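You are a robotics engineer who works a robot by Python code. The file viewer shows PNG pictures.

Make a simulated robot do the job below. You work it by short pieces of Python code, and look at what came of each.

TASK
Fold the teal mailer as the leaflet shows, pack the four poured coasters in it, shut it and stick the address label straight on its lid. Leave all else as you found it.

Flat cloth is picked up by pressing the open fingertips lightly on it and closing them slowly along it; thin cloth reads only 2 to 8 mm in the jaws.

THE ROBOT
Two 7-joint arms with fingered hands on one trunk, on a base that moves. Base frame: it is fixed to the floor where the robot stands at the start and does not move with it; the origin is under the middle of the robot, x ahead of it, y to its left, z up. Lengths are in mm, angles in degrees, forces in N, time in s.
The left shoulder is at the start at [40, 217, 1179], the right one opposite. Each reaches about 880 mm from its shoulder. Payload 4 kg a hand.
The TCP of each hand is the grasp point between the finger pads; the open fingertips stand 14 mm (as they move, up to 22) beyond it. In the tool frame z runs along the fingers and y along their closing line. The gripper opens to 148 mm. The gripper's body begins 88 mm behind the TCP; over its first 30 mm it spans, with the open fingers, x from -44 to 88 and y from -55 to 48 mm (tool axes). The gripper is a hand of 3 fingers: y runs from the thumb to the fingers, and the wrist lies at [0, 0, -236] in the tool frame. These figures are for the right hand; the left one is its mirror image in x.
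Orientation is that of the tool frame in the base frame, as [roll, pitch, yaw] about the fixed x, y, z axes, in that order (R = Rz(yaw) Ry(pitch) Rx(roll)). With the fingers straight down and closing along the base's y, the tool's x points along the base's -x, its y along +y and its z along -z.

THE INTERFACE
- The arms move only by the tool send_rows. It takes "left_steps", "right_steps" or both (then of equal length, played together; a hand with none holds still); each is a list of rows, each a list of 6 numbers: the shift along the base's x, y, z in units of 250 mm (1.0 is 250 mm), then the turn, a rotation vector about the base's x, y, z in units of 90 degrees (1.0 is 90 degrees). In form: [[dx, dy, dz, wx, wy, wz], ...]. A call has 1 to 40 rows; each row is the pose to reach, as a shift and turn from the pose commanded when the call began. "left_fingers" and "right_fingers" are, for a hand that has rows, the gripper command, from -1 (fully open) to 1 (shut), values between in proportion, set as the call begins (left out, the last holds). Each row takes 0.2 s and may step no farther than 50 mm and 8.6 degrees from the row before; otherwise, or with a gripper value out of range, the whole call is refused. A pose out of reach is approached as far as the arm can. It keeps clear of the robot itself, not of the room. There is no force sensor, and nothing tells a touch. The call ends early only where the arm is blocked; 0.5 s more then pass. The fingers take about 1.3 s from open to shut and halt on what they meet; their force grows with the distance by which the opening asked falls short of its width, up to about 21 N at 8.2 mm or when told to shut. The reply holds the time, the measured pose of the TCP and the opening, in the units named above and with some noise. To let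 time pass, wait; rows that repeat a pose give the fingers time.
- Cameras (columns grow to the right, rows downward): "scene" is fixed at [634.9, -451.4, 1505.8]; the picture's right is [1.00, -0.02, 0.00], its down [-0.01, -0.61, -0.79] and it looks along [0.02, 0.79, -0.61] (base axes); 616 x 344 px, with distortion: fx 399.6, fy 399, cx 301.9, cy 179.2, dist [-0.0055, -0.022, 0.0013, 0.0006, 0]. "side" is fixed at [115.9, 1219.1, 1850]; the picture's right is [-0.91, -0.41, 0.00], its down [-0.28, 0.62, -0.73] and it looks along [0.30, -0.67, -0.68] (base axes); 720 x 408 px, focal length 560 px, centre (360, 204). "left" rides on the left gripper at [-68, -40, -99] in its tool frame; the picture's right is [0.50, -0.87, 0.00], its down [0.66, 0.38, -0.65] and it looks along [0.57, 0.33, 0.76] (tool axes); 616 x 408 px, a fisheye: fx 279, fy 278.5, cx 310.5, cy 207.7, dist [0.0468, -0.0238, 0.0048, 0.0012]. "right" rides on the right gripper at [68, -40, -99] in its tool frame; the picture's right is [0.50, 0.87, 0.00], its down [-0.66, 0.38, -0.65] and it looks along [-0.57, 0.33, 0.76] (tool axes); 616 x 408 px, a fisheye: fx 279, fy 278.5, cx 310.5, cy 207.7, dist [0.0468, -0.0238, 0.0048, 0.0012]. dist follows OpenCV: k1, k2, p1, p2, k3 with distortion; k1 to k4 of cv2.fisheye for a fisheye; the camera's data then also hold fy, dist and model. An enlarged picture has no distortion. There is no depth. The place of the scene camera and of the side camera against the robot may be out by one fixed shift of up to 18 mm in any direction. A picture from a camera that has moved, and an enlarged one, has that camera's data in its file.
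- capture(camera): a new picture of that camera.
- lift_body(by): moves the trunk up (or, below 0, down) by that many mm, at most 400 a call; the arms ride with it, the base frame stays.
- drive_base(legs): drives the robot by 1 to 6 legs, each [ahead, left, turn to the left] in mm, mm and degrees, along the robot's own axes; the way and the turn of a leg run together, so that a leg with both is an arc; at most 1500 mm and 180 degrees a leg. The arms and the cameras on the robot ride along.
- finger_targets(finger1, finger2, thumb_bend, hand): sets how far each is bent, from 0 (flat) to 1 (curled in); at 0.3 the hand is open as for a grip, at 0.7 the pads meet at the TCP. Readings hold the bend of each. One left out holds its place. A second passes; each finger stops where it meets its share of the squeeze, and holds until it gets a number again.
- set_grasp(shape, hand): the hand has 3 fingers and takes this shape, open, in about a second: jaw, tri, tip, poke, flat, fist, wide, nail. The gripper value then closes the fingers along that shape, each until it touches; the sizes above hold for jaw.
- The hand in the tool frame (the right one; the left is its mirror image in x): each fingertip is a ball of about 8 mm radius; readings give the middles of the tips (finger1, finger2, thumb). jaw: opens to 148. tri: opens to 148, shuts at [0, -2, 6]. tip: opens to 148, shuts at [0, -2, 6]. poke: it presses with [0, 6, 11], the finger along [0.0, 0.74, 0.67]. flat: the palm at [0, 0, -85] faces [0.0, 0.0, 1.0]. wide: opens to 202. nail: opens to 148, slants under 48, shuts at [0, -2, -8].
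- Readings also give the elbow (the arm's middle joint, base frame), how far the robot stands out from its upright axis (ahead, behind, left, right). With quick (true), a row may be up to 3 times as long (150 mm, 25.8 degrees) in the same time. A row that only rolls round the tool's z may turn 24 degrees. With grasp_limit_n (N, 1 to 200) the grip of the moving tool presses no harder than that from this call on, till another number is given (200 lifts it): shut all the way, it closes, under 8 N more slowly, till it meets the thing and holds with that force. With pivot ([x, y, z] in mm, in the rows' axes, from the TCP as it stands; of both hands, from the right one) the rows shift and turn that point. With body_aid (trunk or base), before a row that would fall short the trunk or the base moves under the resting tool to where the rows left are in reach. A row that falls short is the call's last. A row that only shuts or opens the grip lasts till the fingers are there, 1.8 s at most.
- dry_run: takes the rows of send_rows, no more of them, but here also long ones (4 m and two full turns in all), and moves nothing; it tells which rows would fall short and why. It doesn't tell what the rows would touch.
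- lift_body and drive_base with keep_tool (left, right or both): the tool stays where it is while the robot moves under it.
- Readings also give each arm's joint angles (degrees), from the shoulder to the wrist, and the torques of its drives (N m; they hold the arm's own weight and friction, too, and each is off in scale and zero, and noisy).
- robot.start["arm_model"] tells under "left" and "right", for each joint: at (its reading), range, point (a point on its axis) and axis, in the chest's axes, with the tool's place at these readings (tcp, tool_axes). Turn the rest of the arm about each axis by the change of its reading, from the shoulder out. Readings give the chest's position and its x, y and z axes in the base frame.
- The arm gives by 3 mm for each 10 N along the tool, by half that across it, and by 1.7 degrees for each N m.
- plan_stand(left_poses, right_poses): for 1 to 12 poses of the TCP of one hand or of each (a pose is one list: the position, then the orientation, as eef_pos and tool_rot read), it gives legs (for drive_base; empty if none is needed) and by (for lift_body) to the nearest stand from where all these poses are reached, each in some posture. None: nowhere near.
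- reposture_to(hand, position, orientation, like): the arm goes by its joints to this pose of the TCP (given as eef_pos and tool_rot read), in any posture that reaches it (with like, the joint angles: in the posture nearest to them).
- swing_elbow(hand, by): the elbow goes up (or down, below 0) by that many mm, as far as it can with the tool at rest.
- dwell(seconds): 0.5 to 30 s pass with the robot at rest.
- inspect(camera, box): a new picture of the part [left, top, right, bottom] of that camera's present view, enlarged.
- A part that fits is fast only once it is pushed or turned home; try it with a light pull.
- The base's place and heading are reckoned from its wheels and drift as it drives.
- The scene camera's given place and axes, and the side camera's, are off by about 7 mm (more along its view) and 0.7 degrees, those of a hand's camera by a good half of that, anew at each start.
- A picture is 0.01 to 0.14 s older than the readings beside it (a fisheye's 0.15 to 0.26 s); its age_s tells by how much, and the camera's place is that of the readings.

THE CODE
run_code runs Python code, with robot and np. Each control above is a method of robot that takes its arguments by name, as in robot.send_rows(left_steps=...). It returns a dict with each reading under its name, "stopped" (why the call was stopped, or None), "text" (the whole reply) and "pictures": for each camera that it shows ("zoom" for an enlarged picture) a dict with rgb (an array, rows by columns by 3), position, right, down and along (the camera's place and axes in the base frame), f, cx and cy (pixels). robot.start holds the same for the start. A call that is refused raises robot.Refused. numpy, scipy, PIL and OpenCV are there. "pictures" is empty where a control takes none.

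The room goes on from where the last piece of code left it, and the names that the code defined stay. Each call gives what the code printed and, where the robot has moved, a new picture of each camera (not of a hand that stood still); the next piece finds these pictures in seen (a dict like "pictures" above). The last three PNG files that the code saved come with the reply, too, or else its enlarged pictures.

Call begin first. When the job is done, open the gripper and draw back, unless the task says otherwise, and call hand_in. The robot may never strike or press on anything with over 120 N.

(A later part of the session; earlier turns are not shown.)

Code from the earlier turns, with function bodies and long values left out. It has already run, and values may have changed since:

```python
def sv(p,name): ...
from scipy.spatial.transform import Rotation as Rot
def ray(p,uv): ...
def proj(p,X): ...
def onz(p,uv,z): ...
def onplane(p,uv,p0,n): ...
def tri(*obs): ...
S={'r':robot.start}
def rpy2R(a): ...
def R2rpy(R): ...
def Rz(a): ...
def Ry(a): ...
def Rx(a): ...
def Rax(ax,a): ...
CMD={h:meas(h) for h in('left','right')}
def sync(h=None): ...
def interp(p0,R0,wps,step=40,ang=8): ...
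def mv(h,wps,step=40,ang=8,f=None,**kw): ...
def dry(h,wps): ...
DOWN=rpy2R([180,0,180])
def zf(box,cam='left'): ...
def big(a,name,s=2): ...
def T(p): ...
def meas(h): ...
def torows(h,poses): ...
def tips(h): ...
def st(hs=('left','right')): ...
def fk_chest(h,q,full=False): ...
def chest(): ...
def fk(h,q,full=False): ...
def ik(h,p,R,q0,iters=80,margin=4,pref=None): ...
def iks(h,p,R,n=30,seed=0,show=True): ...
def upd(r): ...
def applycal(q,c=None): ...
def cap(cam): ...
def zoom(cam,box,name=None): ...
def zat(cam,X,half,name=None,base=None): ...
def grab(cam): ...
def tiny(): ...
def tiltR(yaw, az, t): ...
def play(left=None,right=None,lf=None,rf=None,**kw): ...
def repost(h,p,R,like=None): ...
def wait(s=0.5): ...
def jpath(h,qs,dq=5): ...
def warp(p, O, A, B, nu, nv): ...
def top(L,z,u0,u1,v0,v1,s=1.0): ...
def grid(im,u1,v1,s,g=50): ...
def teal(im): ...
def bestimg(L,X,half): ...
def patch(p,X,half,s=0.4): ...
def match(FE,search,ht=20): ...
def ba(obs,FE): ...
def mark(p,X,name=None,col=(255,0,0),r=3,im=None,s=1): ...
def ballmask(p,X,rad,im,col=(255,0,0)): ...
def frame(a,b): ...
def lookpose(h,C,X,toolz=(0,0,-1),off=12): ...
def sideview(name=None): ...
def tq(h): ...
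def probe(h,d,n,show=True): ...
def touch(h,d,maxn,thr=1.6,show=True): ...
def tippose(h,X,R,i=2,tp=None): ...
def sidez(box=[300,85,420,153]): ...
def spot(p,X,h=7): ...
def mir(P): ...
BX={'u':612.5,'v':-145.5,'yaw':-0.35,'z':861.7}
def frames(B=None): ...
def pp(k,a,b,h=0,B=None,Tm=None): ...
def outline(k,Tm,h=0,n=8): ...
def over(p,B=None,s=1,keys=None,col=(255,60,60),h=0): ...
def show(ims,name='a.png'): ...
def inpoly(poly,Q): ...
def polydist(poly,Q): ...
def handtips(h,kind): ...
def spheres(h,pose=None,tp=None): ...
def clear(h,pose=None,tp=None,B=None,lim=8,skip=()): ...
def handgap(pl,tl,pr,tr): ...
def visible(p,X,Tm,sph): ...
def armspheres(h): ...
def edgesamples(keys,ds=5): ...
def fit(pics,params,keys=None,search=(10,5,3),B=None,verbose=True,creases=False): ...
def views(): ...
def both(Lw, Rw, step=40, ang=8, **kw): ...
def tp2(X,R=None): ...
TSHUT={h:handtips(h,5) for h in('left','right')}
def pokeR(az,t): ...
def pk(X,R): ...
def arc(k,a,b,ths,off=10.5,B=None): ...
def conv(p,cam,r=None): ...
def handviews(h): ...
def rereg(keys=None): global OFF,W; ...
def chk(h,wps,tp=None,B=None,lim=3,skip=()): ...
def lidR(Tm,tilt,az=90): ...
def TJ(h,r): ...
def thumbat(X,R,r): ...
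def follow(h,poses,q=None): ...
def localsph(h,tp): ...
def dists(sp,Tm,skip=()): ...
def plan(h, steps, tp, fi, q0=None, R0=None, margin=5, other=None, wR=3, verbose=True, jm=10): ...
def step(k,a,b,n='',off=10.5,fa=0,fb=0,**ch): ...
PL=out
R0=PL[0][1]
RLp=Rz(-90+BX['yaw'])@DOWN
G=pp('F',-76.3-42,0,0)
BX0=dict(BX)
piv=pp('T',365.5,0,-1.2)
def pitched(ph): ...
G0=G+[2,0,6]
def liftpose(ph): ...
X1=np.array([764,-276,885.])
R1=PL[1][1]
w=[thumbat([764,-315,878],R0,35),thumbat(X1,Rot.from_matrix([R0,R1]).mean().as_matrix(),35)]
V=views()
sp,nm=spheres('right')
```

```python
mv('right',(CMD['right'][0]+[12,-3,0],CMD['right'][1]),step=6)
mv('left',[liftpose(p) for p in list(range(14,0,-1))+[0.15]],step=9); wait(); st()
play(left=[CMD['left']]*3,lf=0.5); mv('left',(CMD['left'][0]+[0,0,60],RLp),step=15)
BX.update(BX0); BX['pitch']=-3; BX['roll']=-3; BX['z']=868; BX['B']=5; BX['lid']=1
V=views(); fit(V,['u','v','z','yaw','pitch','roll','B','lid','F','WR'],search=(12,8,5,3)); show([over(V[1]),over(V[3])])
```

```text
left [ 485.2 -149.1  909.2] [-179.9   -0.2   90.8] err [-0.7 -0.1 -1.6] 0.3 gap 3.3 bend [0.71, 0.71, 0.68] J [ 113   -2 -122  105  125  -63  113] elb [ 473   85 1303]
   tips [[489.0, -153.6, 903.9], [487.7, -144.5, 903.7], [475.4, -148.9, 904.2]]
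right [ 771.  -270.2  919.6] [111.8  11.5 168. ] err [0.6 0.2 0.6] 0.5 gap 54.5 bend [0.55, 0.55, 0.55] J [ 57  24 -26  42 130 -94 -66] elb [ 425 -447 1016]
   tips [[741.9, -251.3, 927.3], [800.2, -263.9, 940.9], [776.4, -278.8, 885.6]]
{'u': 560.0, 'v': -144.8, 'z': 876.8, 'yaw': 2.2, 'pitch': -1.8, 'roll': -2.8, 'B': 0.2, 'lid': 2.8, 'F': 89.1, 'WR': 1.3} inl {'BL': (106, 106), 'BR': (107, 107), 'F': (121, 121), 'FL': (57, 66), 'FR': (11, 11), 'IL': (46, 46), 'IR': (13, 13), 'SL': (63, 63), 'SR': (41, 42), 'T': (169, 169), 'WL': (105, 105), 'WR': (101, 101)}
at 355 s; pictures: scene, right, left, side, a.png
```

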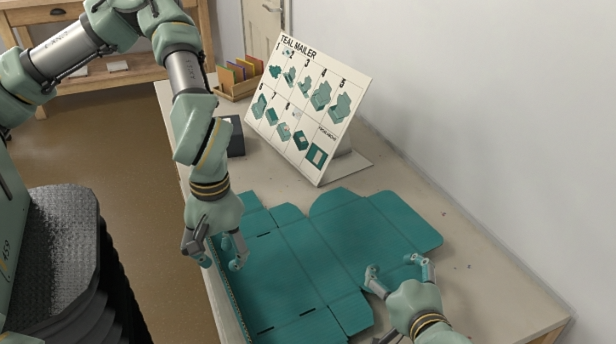

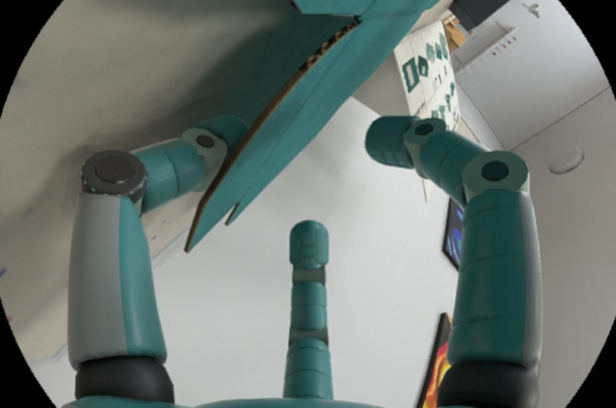

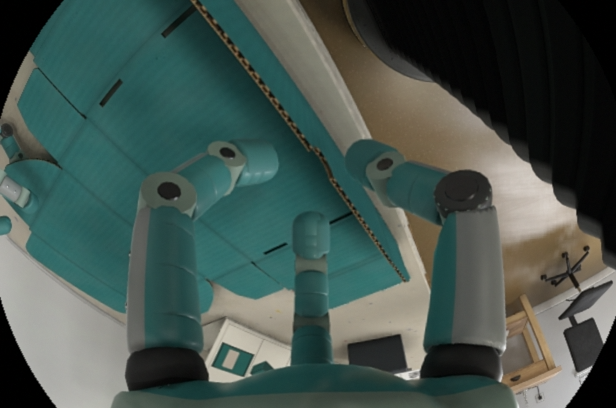

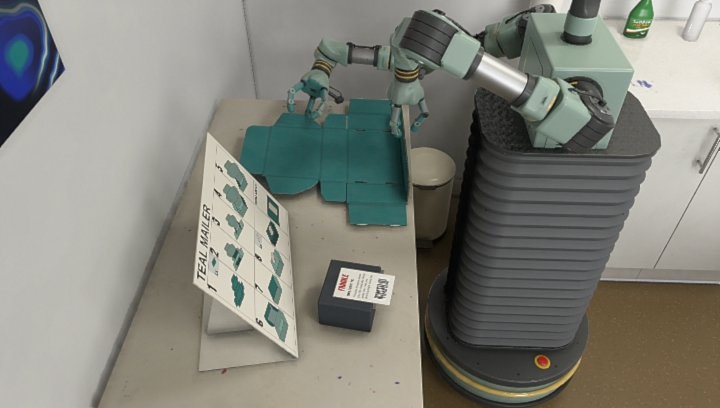

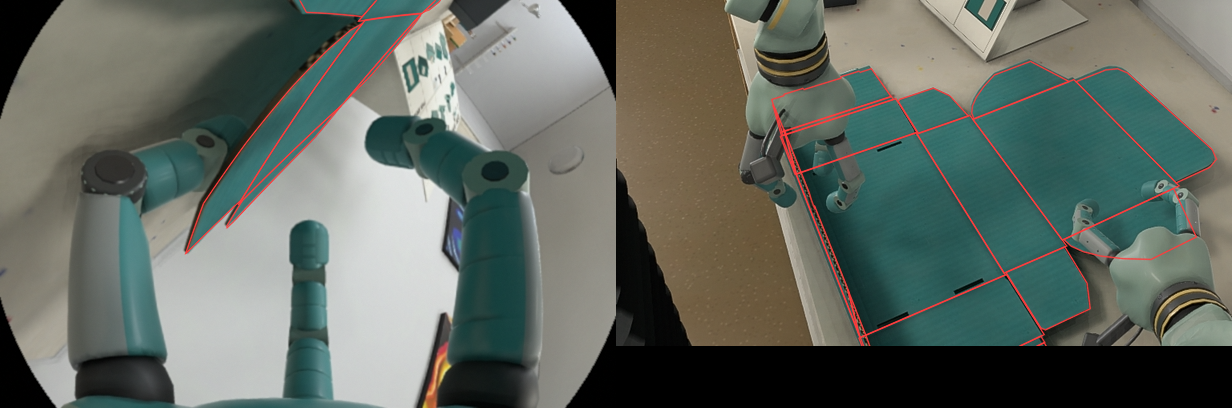

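```python
BX.update(pitch=0,roll=0,z=861.7,B=12,lid=4,WR=0)
RH=tiltR(-230,-85,28)
def hold(h,a,b,R,depth=9,fromz=70,k='base'):
    X=pp(k,a,b,10.5)
    w=[pk(X+[0,0,fromz],R),pk(X+[0,0,12],R)]
    mv(h,w[:1],step=25,f=1); mv(h,w[1:],step=15); mv(h,pk(X-[0,0,depth],R),step=5); wait()
print(clear('left',pk(pp('base',0,20,10.5),RH),TSHUT['left'],lim=10))
mv('left',(CMD['left'][0]+[30,20,40],Rz(-140)@DOWN),f=1)
hold('left',0,20,RH,depth=9); st('left'); print(tq('left'))
V=views(); fit(V,['u','v','yaw','B','lid','F','WR'],search=(12,8,5,3)); show([over(V[1]),over(V[3])])
```

```text
{'base': ('tD!', -1), 'table': ('tD!', 1)}
left [ 561.4 -122.5  878.2] [163.1 -23.3 -46.4] err [ 2.5 -0.5  9.7] 0.7 gap 0.0 bend [0.71, 0.7, 0.7] J [ 72  26 -82 106 100 -78 -40] elb [ 458  255 1075]
   tips [[556.1, -126.1, 872.8], [562.7, -132.2, 875.5], [564.1, -122.7, 872.2]]
[ 6.8  0.5 -2.8  1.4  0.2 -1.3  0.1]
{'u': 559.6, 'v': -145.8, 'yaw': 2.7, 'B': 11.0, 'lid': 1.6, 'F': 91.5, 'WR': 8.2} inl {'BL': (81, 81), 'BR': (79, 86), 'F': (59, 59), 'FL': (23, 23), 'FR': (7, 7), 'IL': (12, 12), 'IR': (38, 38), 'SL': (32, 32), 'SR': (38, 38), 'T': (160, 162), 'WL': (120, 120), 'WR': (90, 90)}
at 364 s; pictures: scene, left, side, a.png
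```

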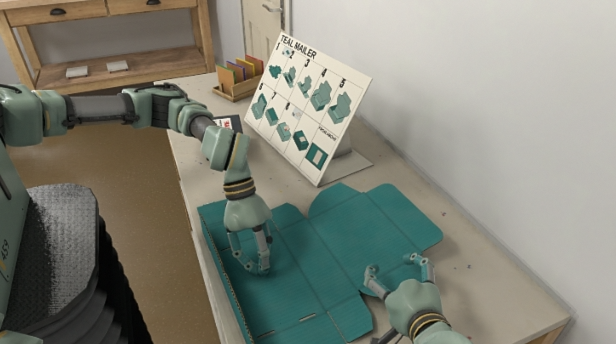

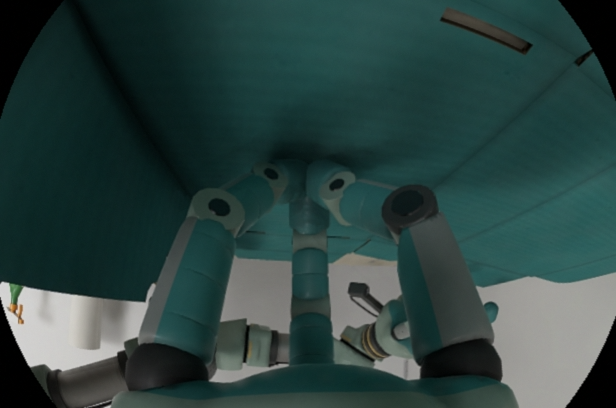

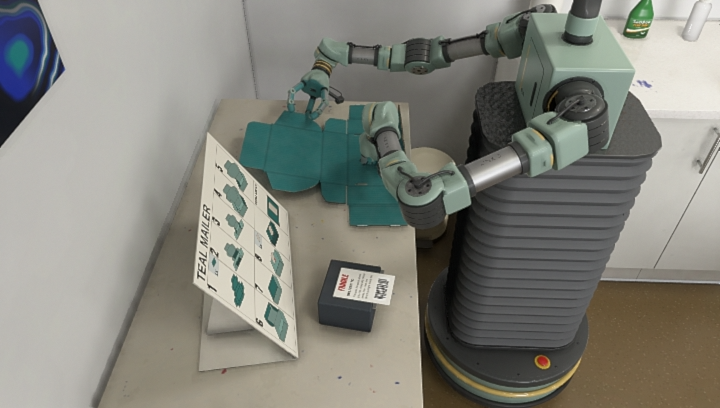

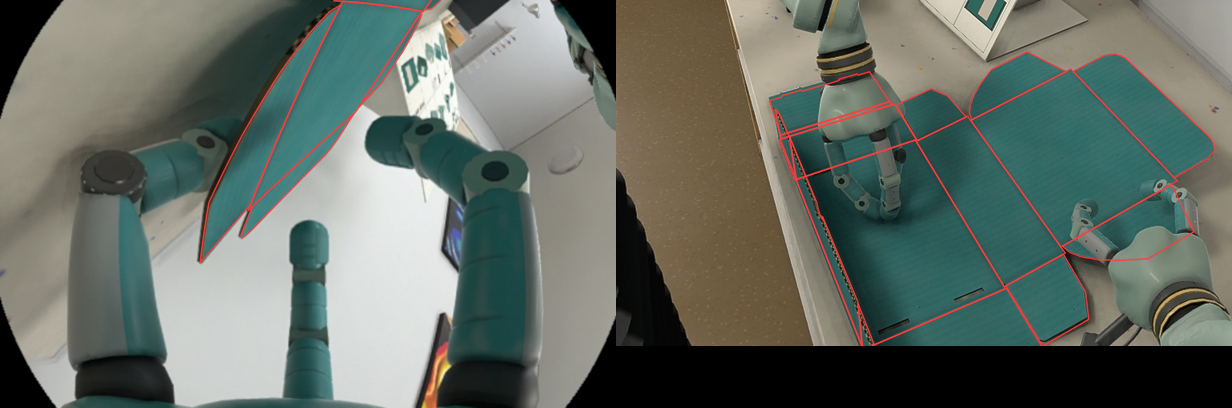

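```python
def straddle(rows,a=205,r=35):
    out=[];q=None; steps=[]
    for th,de,b,tilt,az,lag in rows:
        s=step('lid',a,b,B=th,lid=de,WR=0,fb=2,fa=2); s['R']=frames(s['B'])['lid'][0]@tiltR(az-90,az,tilt)@Rz(lag); s['w']=10
        out+=plan('right',[s],TJ('right',r),2,q0=q,jm=8); q=S['qplan']; steps.append(s)
    return out,steps
PL,steps=straddle([(17,4,-122,70,78,0),(25,8,-108,72,80,5),(38,13,-97,72,82,12),(52,14,-92,75,85,18),(66,14,-92,78,85,22)])
print(dry('right',PL).split('\n')[0])
mv('right',PL,step=8,ang=4); wait(); st()
BX.update(B=66,lid=14,WR=0); V=views(); fit(V,['u','v','yaw','B','lid','WR'],search=(14,8,5,3)); show([over(V[2]),over(V[3])])
```

```text
{'B': 17, 'lid': 4, 'WR': 0} tip [ 767. -258.  893.] z [ 0.2  0.9 -0.2] q [ 59  24 -35  35 147 -94 -78] e 0.3 {'WR': ('tM', 0)}
{'B': 25, 'lid': 8, 'WR': 0} tip [ 759. -246.  914.] z [ 0.2  1.  -0.2] q [ 60  24 -38  35 155 -98 -85] e 0.1 {'lid': ('tD!', 1), 'WR': ('tD!', 0)}
{'B': 38, 'lid': 13, 'WR': 0} tip [ 741. -238.  942.] z [ 0.1  1.  -0.1] q [  59   22  -28   35  156 -110  -82] e 0.3 {'lid': ('tD!', 0), 'WR': ('tD', 2)}
{'B': 52, 'lid': 14, 'WR': 0} tip [ 718. -232.  966.] z [-0.1  1.  -0.1] q [  58   21  -21   40  156 -123  -85] e 0.1 {'lid': ('tD!', 0)}
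{'B': 66, 'lid': 14, 'WR': 0} tip [ 690. -237.  982.] z [-0.   1.  -0.2] q [  54   33  -36   64  157 -101 -101] e 0.4 {'lid': ('tD!', 0), 'WR': ('tD', 2)}
every row is in reach
left [ 561.4 -122.5  878.1] [163.1 -23.3 -46.4] err [ 2.5 -0.5  9.6] 0.7 gap 0.0 bend [0.71, 0.7, 0.7] J [ 72  26 -82 105 100 -78 -40] elb [ 458  255 1075]
   tips [[556.1, -126.1, 872.7], [562.7, -132.2, 875.4], [564.1, -122.7, 872.1]]
right [ 661.  -238.3 1004.4] [ 109.5   53.9 -162. ] err [-0.4  2.2  2. ] 0.5 gap 54.7 bend [0.55, 0.55, 0.55] J [  48   24  -12   66  147 -119  -84] elb [ 396 -451  974]
   tips [[629.3, -236.1, 988.5], [662.5, -225.7, 1038.8], [689.6, -235.3, 983.4]]
{'u': 558.8, 'v': -146.5, 'yaw': 2.8, 'B': 68.8, 'lid': 6.4, 'WR': 1.2} inl {'BL': (81, 87), 'BR': (81, 81), 'F': (97, 97), 'FL': (36, 36), 'FR': (7, 7), 'IL': (21, 21), 'IR': (36, 36), 'SL': (37, 37), 'SR': (38, 38), 'T': (100, 100), 'WL': (101, 102), 'WR': (61, 62)}
at 369 s; pictures: scene, right, side, a.png
```

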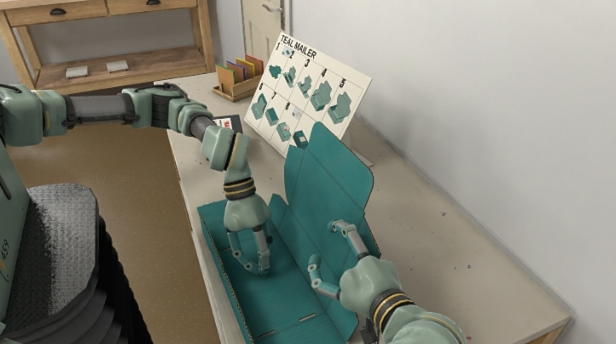

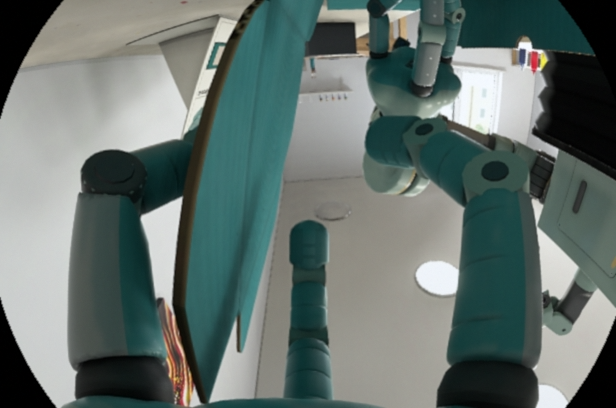

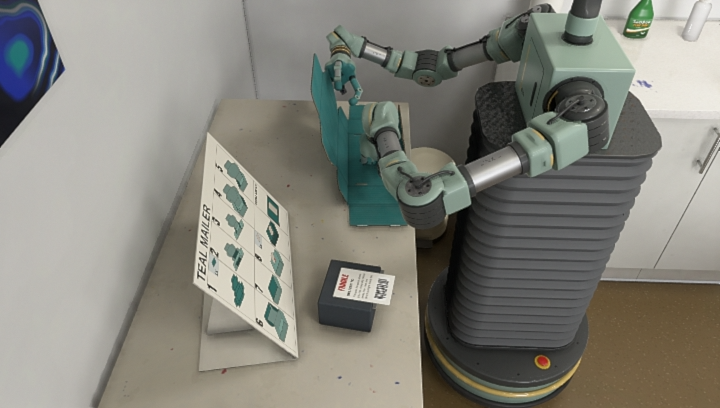

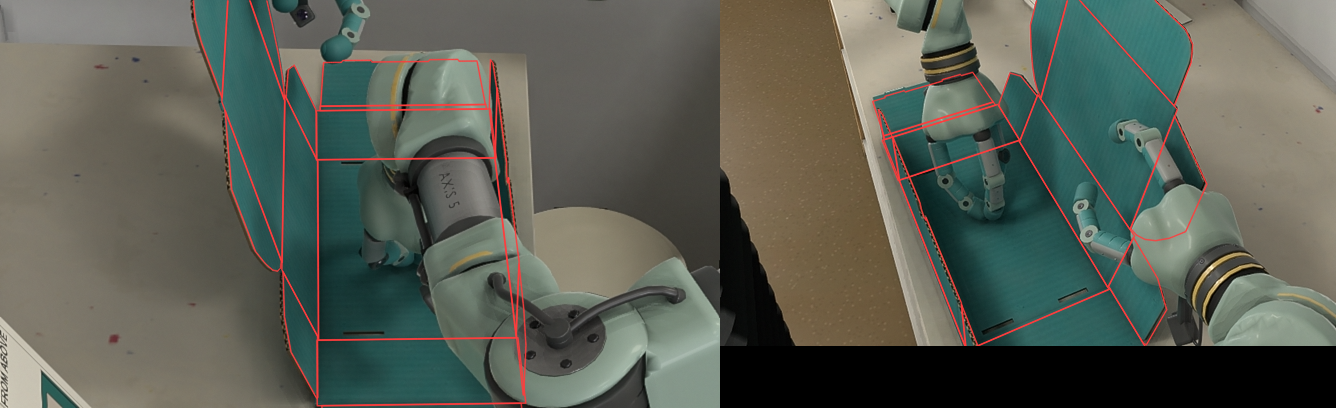

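```python
Bb=dict(BX); Bb.update(B=130,lid=7,WR=0)
for a,b,yaw,az,t in[(-15,105,-230,-87,45),(-18,108,-180,-87,48),(-15,108,-240,-87,50),(-18,135,-180,-87,42),(-18,135,-230,-87,42),(-20,150,-200,-87,38),(-20,125,-200,-87,48)]:
    Lh=pk(pp('base',a,b,10),tiltR(yaw,az,t)); print(a,b,yaw,t,clear('left',Lh,TSHUT['left'],Bb,lim=15,skip=['base']),follow('left',[Lh]))
```

```text
-15 105 -230 45 {'FL': ('1P', 14), 'BL': ('tP', 10), 'lid': ('2P', 5), 'WL': ('palm', -13), 'SL': ('tD', 2), 'IL': ('cam', 8), 'table': ('tD!', 0)} [([58, 46, -71, 111, 107, -62, -68], 0, 0)]
-18 108 -180 48 {'FL': ('1P', 12), 'B': ('2P', 8), 'BL': ('2P', 6), 'lid': ('2P', 12), 'WL': ('palm', -13), 'SL': ('tD', -2), 'PL': ('tP', 15), 'table': ('tD!', -1)} [([60, 48, -76, 111, 109, -55, -24], 0, 0)]
-15 108 -240 50 {'BL': ('tP', 8), 'lid': ('2P', 14), 'WL': ('palm', -12), 'SL': ('1D', 0), 'IL': ('cam', -5), 'table': ('cam', -3)} [([53, 47, -66, 110, 110, -60, -85], 0, 0)]
-18 135 -180 42 {'FL': ('1P', 12), 'BL': ('2P', 8), 'WL': ('palm', -3), 'SL': ('tD!', -4), 'PL': ('tP', 7), 'IL': ('tP', 8), 'table': ('tD!', -1)} [([65, 50, -79, 112, 109, -59, -20], 0, 0)]
-18 135 -230 42 {'FL': ('1P', 11), 'WL': ('2P', -10), 'SL': ('tD!', -2), 'table': ('tD!', 0)} [([60, 49, -72, 113, 109, -64, -68], 0, 0)]
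-20 150 -200 38 {'FL': ('1P', 6), 'WL': ('2P', -1), 'SL': ('tD!', -3), 'PL': ('tM', 9), 'IL': ('tM', 11), 'table': ('tD!', -1)} [([65, 51, -78, 114, 109, -65, -36], 0, 0)]
-20 125 -200 48 {'FL': ('1P', 6), 'WL': ('2P', -8), 'SL': ('tD!', -4), 'PL': ('tP', 6), 'IL': ('tP', 11), 'table': ('tD!', -1)} [([58, 50, -73, 112, 111, -57, -46], 0, 0)]
at 369 s; pictures: none, as the robot has not moved
```

```python
PL2,_=straddle([(77,7,-92,79,86,24),(88,7,-92,81,88,26)],a=203)
mv('right',PL2,step=8,ang=4); wait()
PL3,_=straddle([(75,4,-92,79,86,24),(62,1,-92,77,85,21),(52,0,-92,75,85,18)],a=203)
mv('right',PL3,step=8,ang=4); wait()
BX.update(B=52,lid=0,WR=0); V=views(); fit(V,['u','v','yaw','B','lid'],search=(14,8,5,3))
RH2=tiltR(-185,-87,42)
Lh=pk(pp('base',-10,172,10),RH2); print(clear('left',Lh,TSHUT['left'],Bb,lim=15,skip=['base']))
mv('left',pk(tips('left')[2]+[0,15,50],RH),step=10)
hold('left',-10,172,RH2,depth=9,fromz=50); st(); print(tq('left'))
V=views(); fit(V,['u','v','yaw','B','lid']); show([over(V[2]),over(V[3])])
```

```text
{'B': 77, 'lid': 7, 'WR': 0} tip [ 672. -239.  986.] z [-0.   1.  -0.2] q [  53   39  -39   72  157  -93 -106] e 0.4 {'lid': ('tD!', 0), 'WR': ('tD', 2)}
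{'B': 88, 'lid': 7, 'WR': 0} tip [ 648. -241.  990.] z [ 0.   1.  -0.2] q [  49   45  -43   83  157  -82 -122] e 0.4 {'lid': ('tD!', 0), 'WR': ('tD', 2)}
{'B': 75, 'lid': 4, 'WR': 0} tip [ 679. -239.  984.] z [-0.   1.  -0.2] q [  53   35  -36   67  157 -100  -99] e 0.4 {'lid': ('tD!', 0), 'WR': ('tD', 2)}
{'B': 62, 'lid': 1, 'WR': 0} tip [ 708. -233.  970.] z [-0.1  1.  -0.1] q [  58   20  -17   40  156 -127  -79] e 0.1 {'lid': ('tD!', 0)}
{'B': 52, 'lid': 0, 'WR': 0} tip [ 725. -233.  955.] z [ 0.  1. -0.] q [  59   20  -22   35  156 -117  -74] e 0.2 {'lid': ('tD!', 0)}
{'u': 559.4, 'v': -146.2, 'yaw': 2.7, 'B': 52.2, 'lid': -0.1} inl {'BL': (71, 71), 'BR': (86, 86), 'F': (58, 58), 'FL': (31, 31), 'FR': (7, 7), 'IL': (13, 13), 'IR': (38, 38), 'SL': (37, 37), 'SR': (39, 39), 'T': (98, 98), 'WL': (108, 109), 'WR': (53, 53)}
{'BL': ('2P', 12), 'SL': ('tD!', -4), 'PL': ('tD', 1), 'IL': ('tM', 3), 'table': ('tD!', -1)}
left [540.2  30.2 875. ] [138.   -5.4  -2.9] err [-0.8  1.   7.3] 0.3 gap 0.0 bend [0.7, 0.7, 0.7] J [ 62  54 -75 111 115 -62 -32] elb [ 349  400 1069]
   tips [[535.2, 20.3, 874.1], [545.2, 21.0, 875.7], [541.5, 27.8, 871.1]]
right [ 711.7 -236.4  987.4] [  92.8   23.4 -179.4] err [0.3 0.6 0.5] 0.2 gap 55.0 bend [0.55, 0.55, 0.55] J [  56   19  -13   39  150 -120  -68] elb [ 431 -422 1007]
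   tips [[677.1, -229.5, 991.3], [732.6, -229.6, 1016.7], [725.7, -231.1, 954.7]]
[ 7.7  2.8  0.5  1.  -1.  -1.1  0. ]
{'u': 558.7, 'v': -146.1, 'yaw': 2.6, 'B': 52.0, 'lid': -0.4} inl {'BL': (90, 90), 'BR': (61, 61), 'F': (124, 129), 'FL': (67, 67), 'FR': (66, 77), 'IL': (63, 64), 'IR': (86, 86), 'SL': (61, 62), 'SR': (40, 40), 'T': (98, 103), 'WL': (111, 113), 'WR': (56, 57)}
at 384 s; pictures: scene, right, left, side, a.png
```

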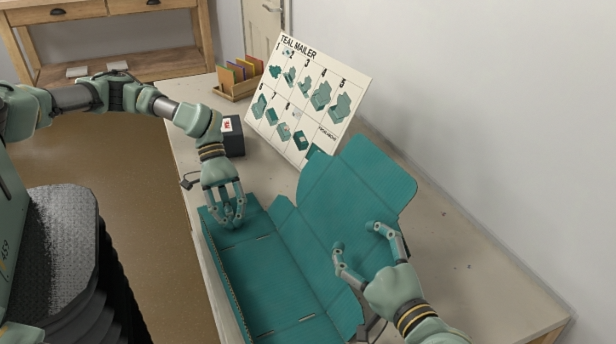

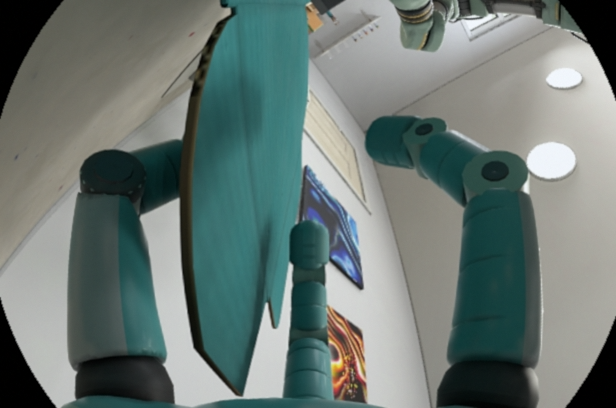

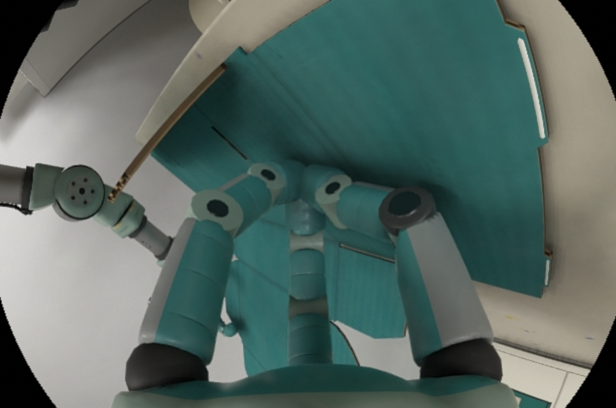

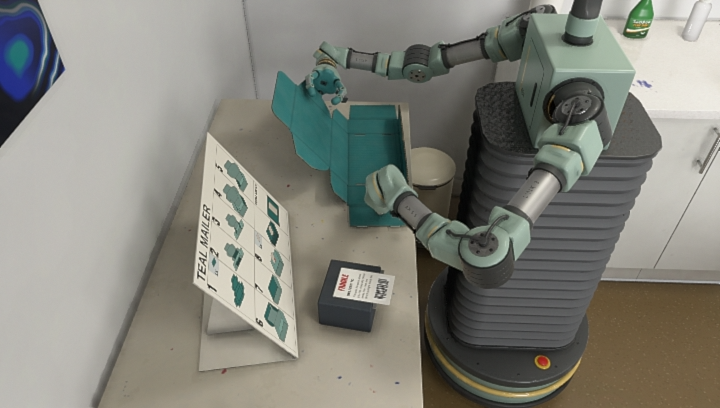

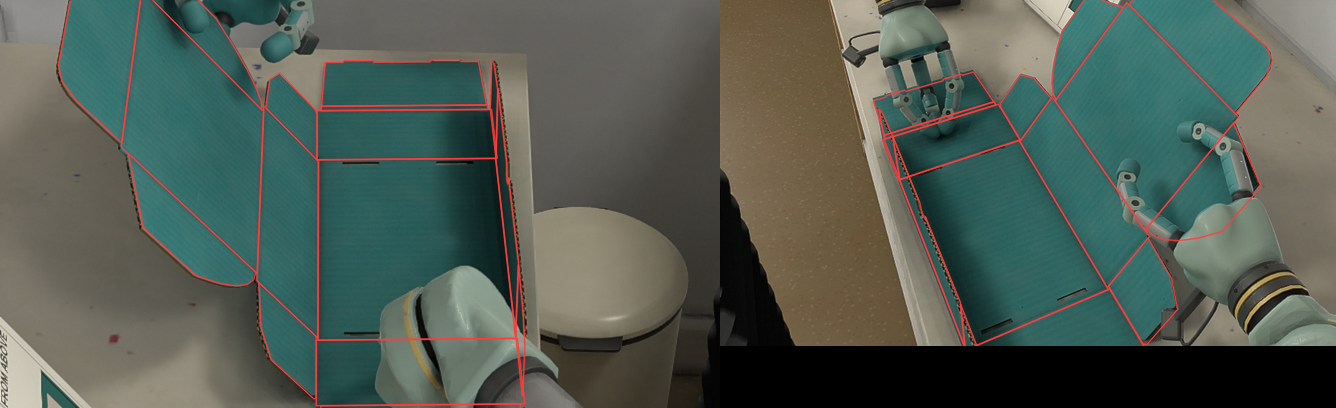

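```python
rows=[(62,2,-92,77,85,21),(75,5,-92,79,86,24),(88,7,-92,81,88,26),(100,7,-92,83,92,28),(110,7,-92,85,95,30),(118,7,-92,87,99,30)]
PL,_=straddle(rows,a=203); print(dry('right',PL).split('\n')[0])
mv('right',PL,step=8,ang=4); wait(); st('right')
BX.update(B=118,lid=7); V=views(); fit(V,['u','v','yaw','B','lid'],search=(12,8,5,3)); i1=over(V[3])
wait(20); V=views(); fit(V,['u','v','yaw','B','lid'])
mv('right',PL[::-1][1:-1],step=8,ang=4); wait(1)
BX.update(B=84,lid=0); V=views(); fit(V,['u','v','yaw','B','lid'],search=(16,10,5,3)); show([i1,over(V[3])]); print(clear('right'))
```

```text
{'B': 62, 'lid': 2, 'WR': 0} tip [ 706. -233.  970.] z [-0.1  1.  -0.1] q [  58   19  -12   38  156 -133  -75] e 0.1 {'lid': ('tD!', 0)}
{'B': 75, 'lid': 5, 'WR': 0} tip [ 678. -239.  984.] z [-0.   1.  -0.2] q [  53   36  -37   69  157  -97 -101] e 0.4 {'lid': ('tD!', 0), 'WR': ('tD', 2)}
{'B': 88, 'lid': 7, 'WR': 0} tip [ 648. -240.  990.] z [ 0.   1.  -0.2] q [  49   45  -43   83  157  -82 -122] e 0.4 {'lid': ('tD!', 0), 'WR': ('tD', 2)}
{'B': 100, 'lid': 7, 'WR': 0} tip [ 621. -242.  988.] z [ 0.1  1.  -0.2] q [  45   51  -45   91  157  -73 -139] e 0.4 {'lid': ('tD!', 0), 'WR': ('tD', 2)}
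{'B': 110, 'lid': 7, 'WR': 0} tip [ 599. -243.  983.] z [ 0.1  1.  -0.2] q [  41   54  -46   97  157  -66 -154] e 0.4 {'lid': ('tD!', 0), 'WR': ('tD', 2)}
{'B': 118, 'lid': 7, 'WR': 0} tip [ 582. -244.  977.] z [ 0.1  1.  -0.2] q [  38   56  -46  100  157  -63 -164] e 0.4 {'lid': ('tD!', 0), 'WR': ('tD', 2)}
every row is in reach
right [ 547.9 -247.5  972.1] [-130.9   75.1  -45.1] err [0.4 0.4 1. ] 0.3 gap 55.2 bend [0.55, 0.55, 0.55] J [  24   15   15  101  144 -130 -108] elb [ 296 -413  866]
   tips [[536.8, -245.7, 938.4], [524.3, -235.3, 997.3], [583.6, -242.8, 978.2]]
{'u': 556.0, 'v': -147.4, 'yaw': 1.7, 'B': 116.5, 'lid': 4.0} inl {'BL': (73, 73), 'BR': (25, 25), 'F': (121, 127), 'FL': (90, 96), 'FR': (46, 47), 'IL': (75, 85), 'IR': (55, 55), 'SL': (63, 63), 'SR': (37, 43), 'T': (176, 180), 'WL': (95, 100), 'WR': (73, 74)}
{'u': 555.4, 'v': -147.1, 'yaw': 1.6, 'B': 116.7, 'lid': 3.7} inl {'BL': (78, 87), 'BR': (16, 16), 'F': (111, 115), 'FL': (91, 97), 'FR': (43, 43), 'IL': (74, 87), 'IR': (49, 49), 'SL': (63, 63), 'SR': (32, 46), 'T': (190, 194), 'WL': (107, 110), 'WR': (71, 73)}
{'u': 555.3, 'v': -147.3, 'yaw': 1.7, 'B': 81.9, 'lid': -0.6} inl {'BL': (94, 95), 'BR': (38, 38), 'F': (160, 161), 'FL': (90, 92), 'FR': (50, 50), 'IL': (82, 92), 'IR': (75, 75), 'SL': (60, 60), 'SR': (27, 39), 'T': (47, 47), 'WL': (100, 101), 'WR': (29, 29)}
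{'lid': ('2M', -2), 'WR': ('2M', -1)}
at 415 s; pictures: scene, right, side, a.png
```

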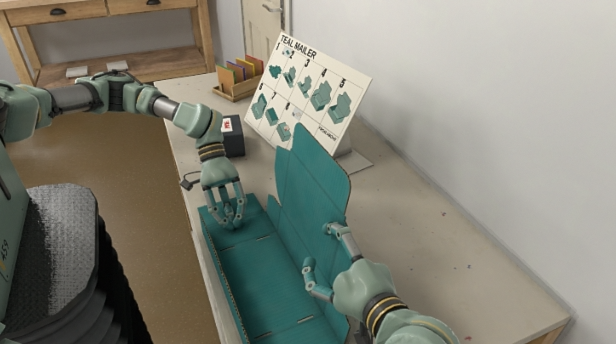

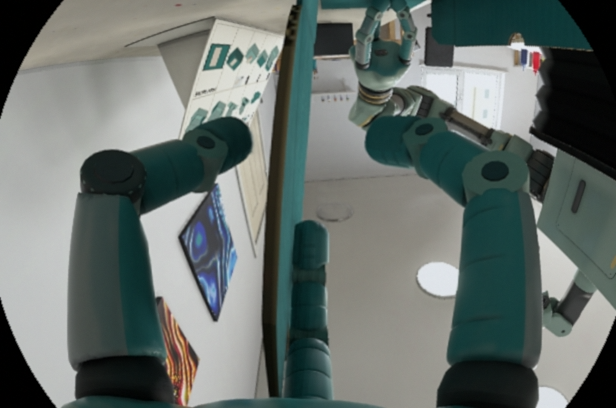

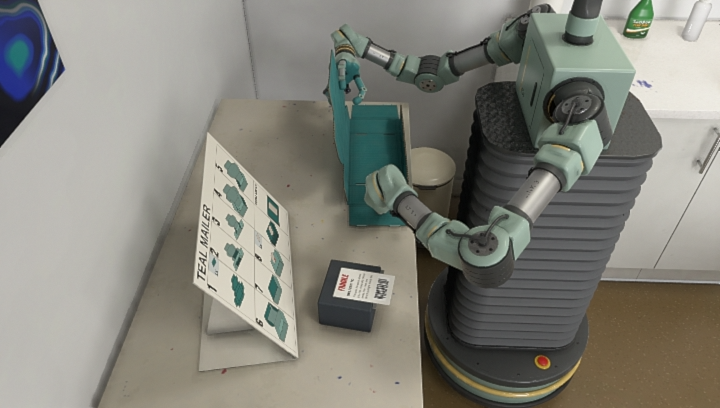

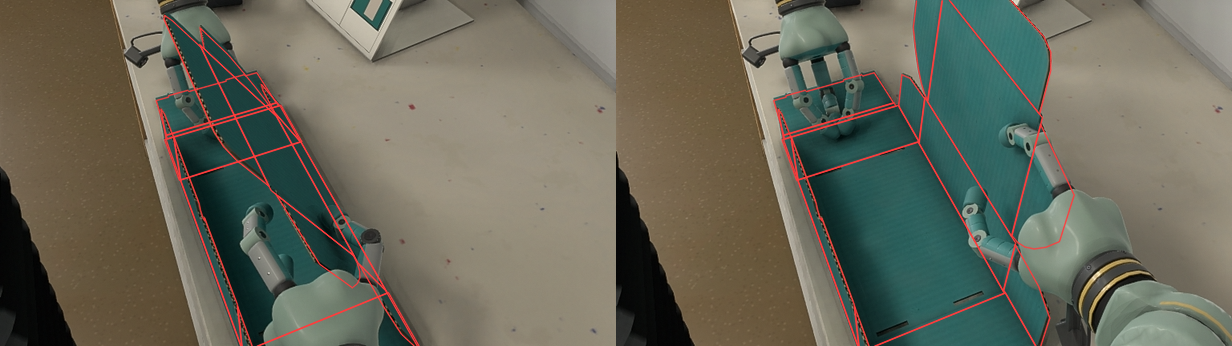

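```python
P,R=CMD['right']
mv('right',[(P+[-10,0,0],R),(P+[-5,-105,15],R)],step=12); st('right')
BX.update(B=82,lid=0); V=views(); fit(V,['u','v','yaw','B','lid'])
Rb=frame([-0.25,0.65,-0.72],[1,0.3,0])@frame([0,0,1],[0,1,0]).T   # thumb toward the lid, hand behind it
steps=[step('lid',205,-85,B=82,lid=0,off=25,R=Rb,w=5)]+[step('lid',205,-85,B=th,lid=de,fb=2,fa=2,R=Rb,w=3) for th,de in[(84,1),(95,3),(105,4),(115,4),(126,4)]]
PL=plan('right',steps,TJ('right',45),2,q0=[75,18,-60,50,140,-130,20],jm=14)
```

```text
right [ 646.4 -347.3 1021.1] [ 109.9   53.8 -162.3] err [ 2.2 -0.7  1.6] 0.2 gap 54.9 bend [0.55, 0.55, 0.55] J [  51   33   -8   57  162 -136  -79] elb [ 385 -505 1009]
   tips [[614.7, -344.8, 1005.2], [648.0, -334.5, 1055.4], [675.5, -345.1, 1000.9]]
{'u': 555.0, 'v': -147.2, 'yaw': 1.6, 'B': 81.5, 'lid': -0.1} inl {'BL': (96, 96), 'BR': (48, 48), 'F': (160, 169), 'FL': (92, 93), 'FR': (53, 62), 'IL': (92, 105), 'IR': (75, 75), 'SL': (60, 60), 'SR': (25, 32), 'T': (82, 82), 'WL': (103, 103), 'WR': (73, 74)}
{'B': 82, 'lid': 0} tip [ 676. -229.  986.] z [-0.2  0.7 -0.7] q [  81   16  -55   34  147 -127   18] e 0.1 {}
{'B': 84, 'lid': 1} tip [ 657. -229.  989.] z [-0.3  0.6 -0.8] q [  82   11  -47   32  150 -146   22] e 0.6 {'lid': ('tD!', 0), 'WR': ('tP', 2)}
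{'B': 95, 'lid': 3} tip [ 630. -230.  991.] z [-0.3  0.5 -0.8] q [  77   15  -45   45  150 -148   57] e 0.1 {'lid': ('tD!', 0)}
{'B': 105, 'lid': 4} tip [ 607. -231.  988.] z [-0.3  0.6 -0.8] q [  72   22  -46   59  150 -138   64] e 0.0 {'lid': ('tD!', 0)}
{'B': 115, 'lid': 4} tip [ 585. -231.  982.] z [-0.3  0.6 -0.7] q [  69   27  -48   67  150 -131   66] e 0.0 {'lid': ('tD!', 0)}
{'B': 126, 'lid': 4} tip [ 563. -232.  970.] z [-0.3  0.6 -0.7] q [  67   30  -50   74  149 -125   66] e 0.0 {'lid': ('tD!', 0)}
at 418 s; pictures: scene, right, side, 607_zoom.png, 609_zoom.png
```

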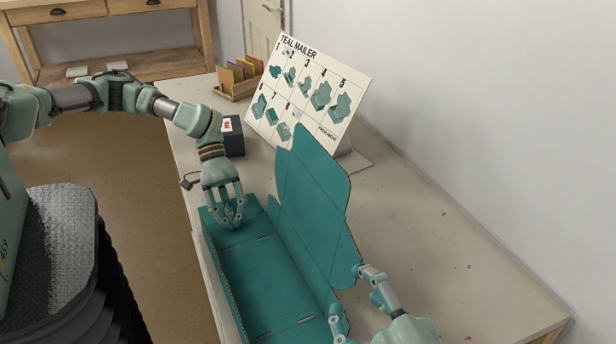

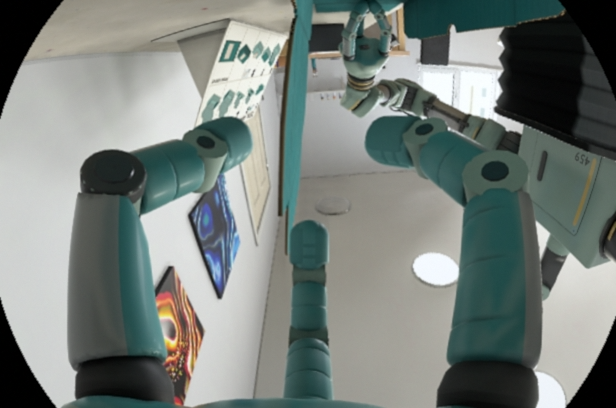

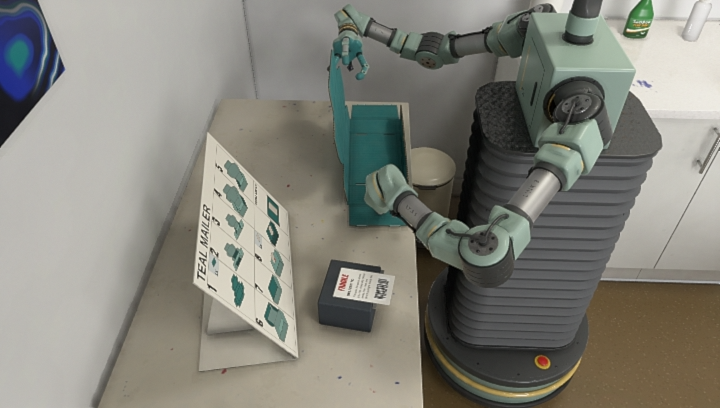

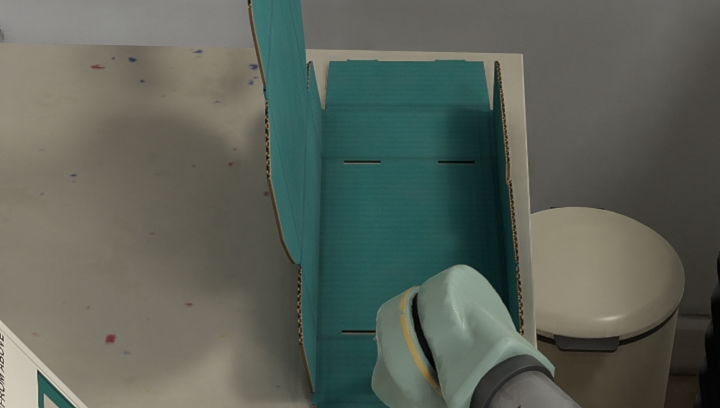

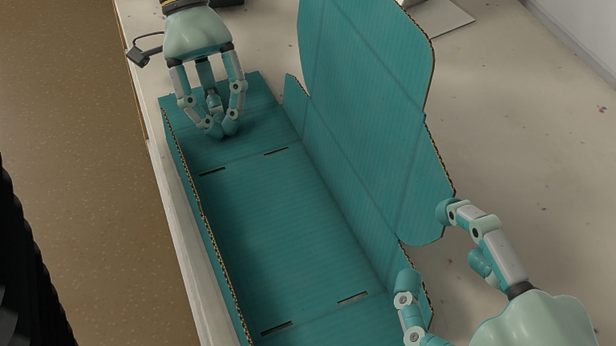

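```python
Rk=PL[0][1]; tp45=TJ('right',45)
def tipat(X,R,t): return (np.array(X,float)-R@t,R)
st2=[step('lid',205,-88,B=82,lid=0,off=22)]+[step('lid',205,-88,B=th,lid=de) for th,de in[(86,1),(95,3),(105,4),(115,4),(122,4),(127.5,4)]]
PL=[tipat(s['X'],Rk,tp45[2]) for s in st2]
for s,P in zip(st2,PL): print(s['n'],clear('right',P,tp45,s['B'],lim=4))
P,R=CMD['right']
app=[(P+[0,-45,10],R),((690,-400,1020),Rot.from_matrix([R,Rk]).mean().as_matrix()),(PL[0][0]+[-10,-130,20],Rk),(PL[0][0]+[0,-80,10],Rk),PL[0]]
print(chk('right',app,tp45,lim=8)); print(dry('right',app+PL[1:]).split('\n')[0])
```

```text
{'B': 82, 'lid': 0} {'WR': ('tP', 1)}
{'B': 86, 'lid': 1} {'lid': ('tM', -1), 'WR': ('tP', -7)}
{'B': 95, 'lid': 3} {'lid': ('tD!', 0), 'WR': ('tP', -1)}
{'B': 105, 'lid': 4} {'lid': ('tD!', 0)}
{'B': 115, 'lid': 4} {'lid': ('tD!', 0)}
{'B': 122, 'lid': 4} {'lid': ('tD!', 0)}
{'B': 127.5, 'lid': 4} {'lid': ('tD!', 0)}
{'WR': ('tP', -2, [707.0, -243.0, 1010.0]), 'lid': ('tM', 7, [707.0, -209.0, 1006.0])}
right hand would fall short: row 1, 2 (row 1: joint 5 at its end (1 is at the shoulder); short by 32.0 mm and 0.0 degrees; another posture of the arm reaches the last pose; with body_aid the robot looks for a place from which the rows are in reach)
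at 418 s; pictures: scene, side
```

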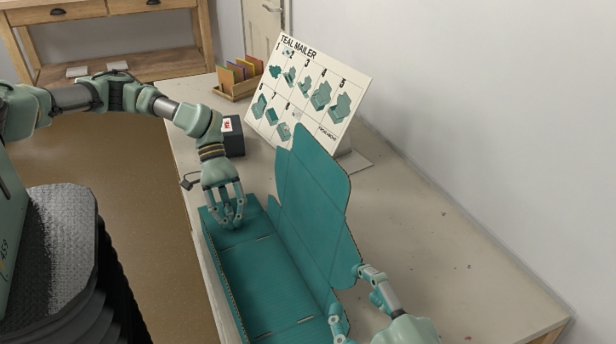

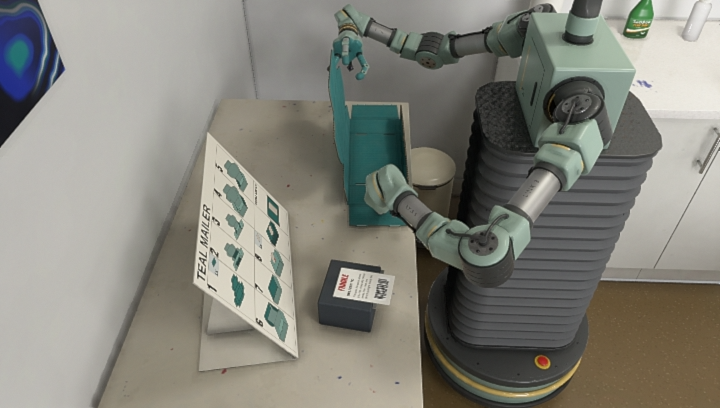

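```python
def zto(R,z):
    z=np.array(z,float); z/=np.linalg.norm(z); ax=np.cross(R[:,2],z); return Rot.from_rotvec(ax/np.linalg.norm(ax)*np.arccos(R[:,2]@z)).as_matrix()@R
app=[(P+[0,-30,5],zto(R,[0.2,0.8,-0.55])),((650,-410,1020),zto(R,[0.15,0.6,-0.8])),((670,-410,1020),zto(Rk,[0.05,0.6,-0.8])),(PL[0][0]+[5,-130,20],zto(Rk,[-0.05,0.62,-0.78])),(PL[0][0]+[6,-70,5],Rk),(PL[0][0]+[5,0,0],Rk)]
print(chk('right',app,tp45,lim=8)); d=dry('right',app+PL[1:]).split('\n')[0]; print(d)
if d.startswith('every'):
    mv('right',app,step=20,f=0); st('right')
    if S['ok']:
        mv('right',PL[1:],step=8); wait(); st('right')
        BX.update(B=127,lid=4); V=views(); fit(V,['u','v','yaw','B','lid'],search=(12,8,5,3)); i1=over(V[3])
        mv('right',PL[::-1][1:],step=10); wait(1)
        BX.update(B=90,lid=0); V=views(); fit(V,['u','v','yaw','B','lid'],search=(12,8,5,3)); show([i1,over(V[3])]); print(clear('right'))
```

```text
{'WR': ('tP', 4, [712.0, -250.0, 1009.0])}
every row is in reach
right [ 714.3 -205.1 1005. ] [154.6 -36.4 146.1] err [ 2.4  3.6 -1.1] 0.3 gap 74.1 bend [0.5, 0.5, 0.5] J [  82   16  -54   34  147 -128   19] elb [ 482 -390 1144]
   tips [[703.1, -169.5, 1031.7], [754.4, -204.6, 986.0], [681.0, -228.4, 985.8]]
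right [ 594.6 -209.1  987.9] [154.5 -36.4 146.2] err [ 0.8  2.7 -0.4] 0.3 gap 74.1 bend [0.5, 0.5, 0.5] J [  66   36  -50   86  144 -113   37] elb [ 417 -504 1069]
   tips [[583.3, -173.6, 1014.7], [634.7, -208.5, 968.9], [561.3, -232.4, 968.6]]
{'u': 554.5, 'v': -147.6, 'yaw': 1.0, 'B': 126.7, 'lid': 5.1} inl {'BL': (75, 75), 'BR': (21, 21), 'F': (88, 88), 'FL': (36, 36), 'FR': (26, 32), 'IL': (70, 71), 'IR': (27, 28), 'SL': (45, 45), 'SR': (28, 32), 'T': (134, 134), 'WL': (96, 96), 'WR': (58, 58)}
{'u': 553.7, 'v': -148.4, 'yaw': 0.9, 'B': 91.2, 'lid': 0.8} inl {'BL': (84, 89), 'BR': (36, 40), 'F': (106, 106), 'FL': (69, 69), 'FR': (67, 70), 'IL': (73, 74), 'IR': (60, 60), 'SL': (74, 74), 'SR': (32, 35), 'T': (8, 8), 'WL': (46, 47), 'WR': (12, 13)}
{}
at 435 s; pictures: scene, right, side, a.png
```

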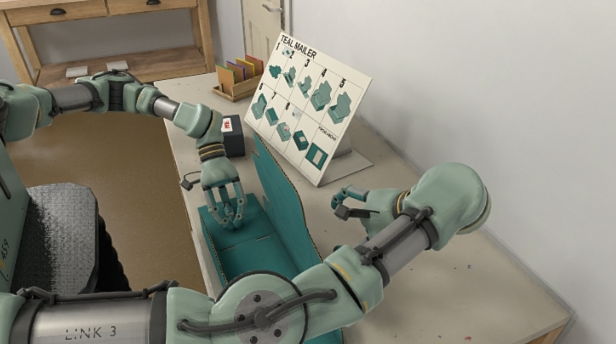

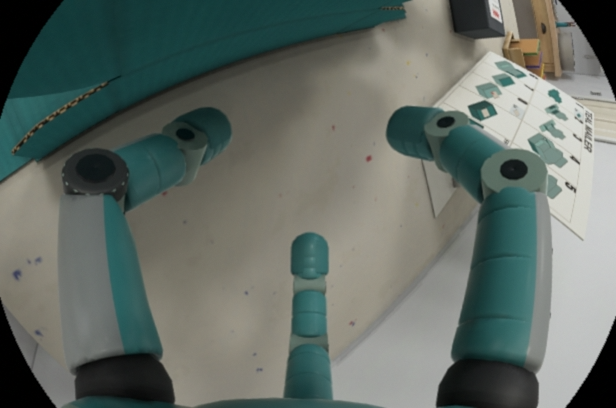

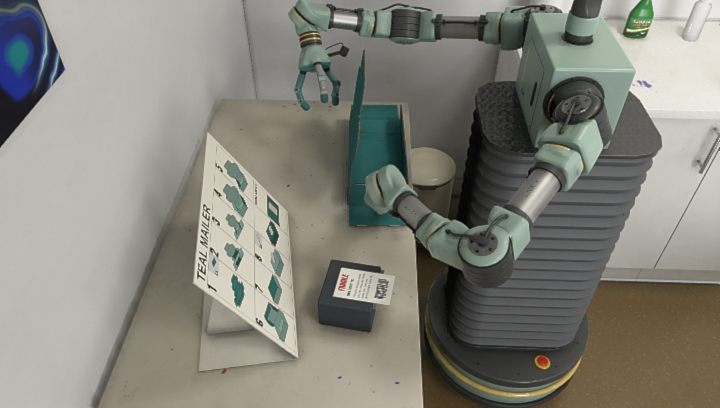

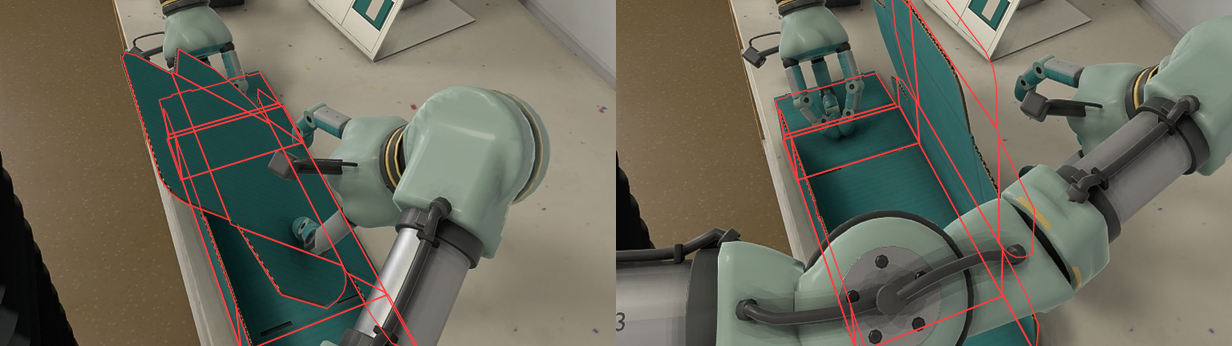

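```python
mv('right',[(PL[0][0]+[5,-130,20],zto(Rk,[-0.05,0.62,-0.78])),((650,-420,1030),zto(Rk,[0.1,0.4,-0.9])),((560,-430,1020),tiltR(30,70,15))],step=25); wait(); st('right')
def views(c=None,hs=(105,170)):
    c=c if c is not None else [BX['u']+20,BX['v'],950]
    return [cap('left'),cap('right'),zat('side',c,hs[0]*1.25),zat('scene',c,hs[1]*1.15)]
V=views(); BX.update(B=92,lid=6); fit(V,['u','v','yaw','B','lid','F'],search=(12,8,5,3)); show([over(V[2]),over(V[3])]); show([over(V[1]),over(V[0])],'b.png')
```

```text
right [ 559.7 -429.8 1020.2] [ 170.1   11.5 -151.1] err [-0.3  0.2  0.2] 0.1 gap 73.8 bend [0.5, 0.5, 0.5] J [  67   58  -42  103  143 -136  -28] elb [ 327 -610 1115]
   tips [[515.0, -427.6, 1010.2], [581.3, -391.5, 1025.8], [582.5, -466.3, 1007.2]]
{'u': 554.9, 'v': -149.0, 'yaw': 1.6, 'B': 97.1, 'lid': 1.5, 'F': 90.1} inl {'BL': (92, 95), 'BR': (43, 44), 'F': (121, 128), 'FL': (73, 73), 'FR': (58, 60), 'IL': (95, 98), 'IR': (112, 120), 'SL': (60, 60), 'SR': (22, 23), 'T': (138, 138), 'WL': (117, 117), 'WR': (50, 55)}
at 441 s; pictures: scene, right, side, a.png, b.png
```

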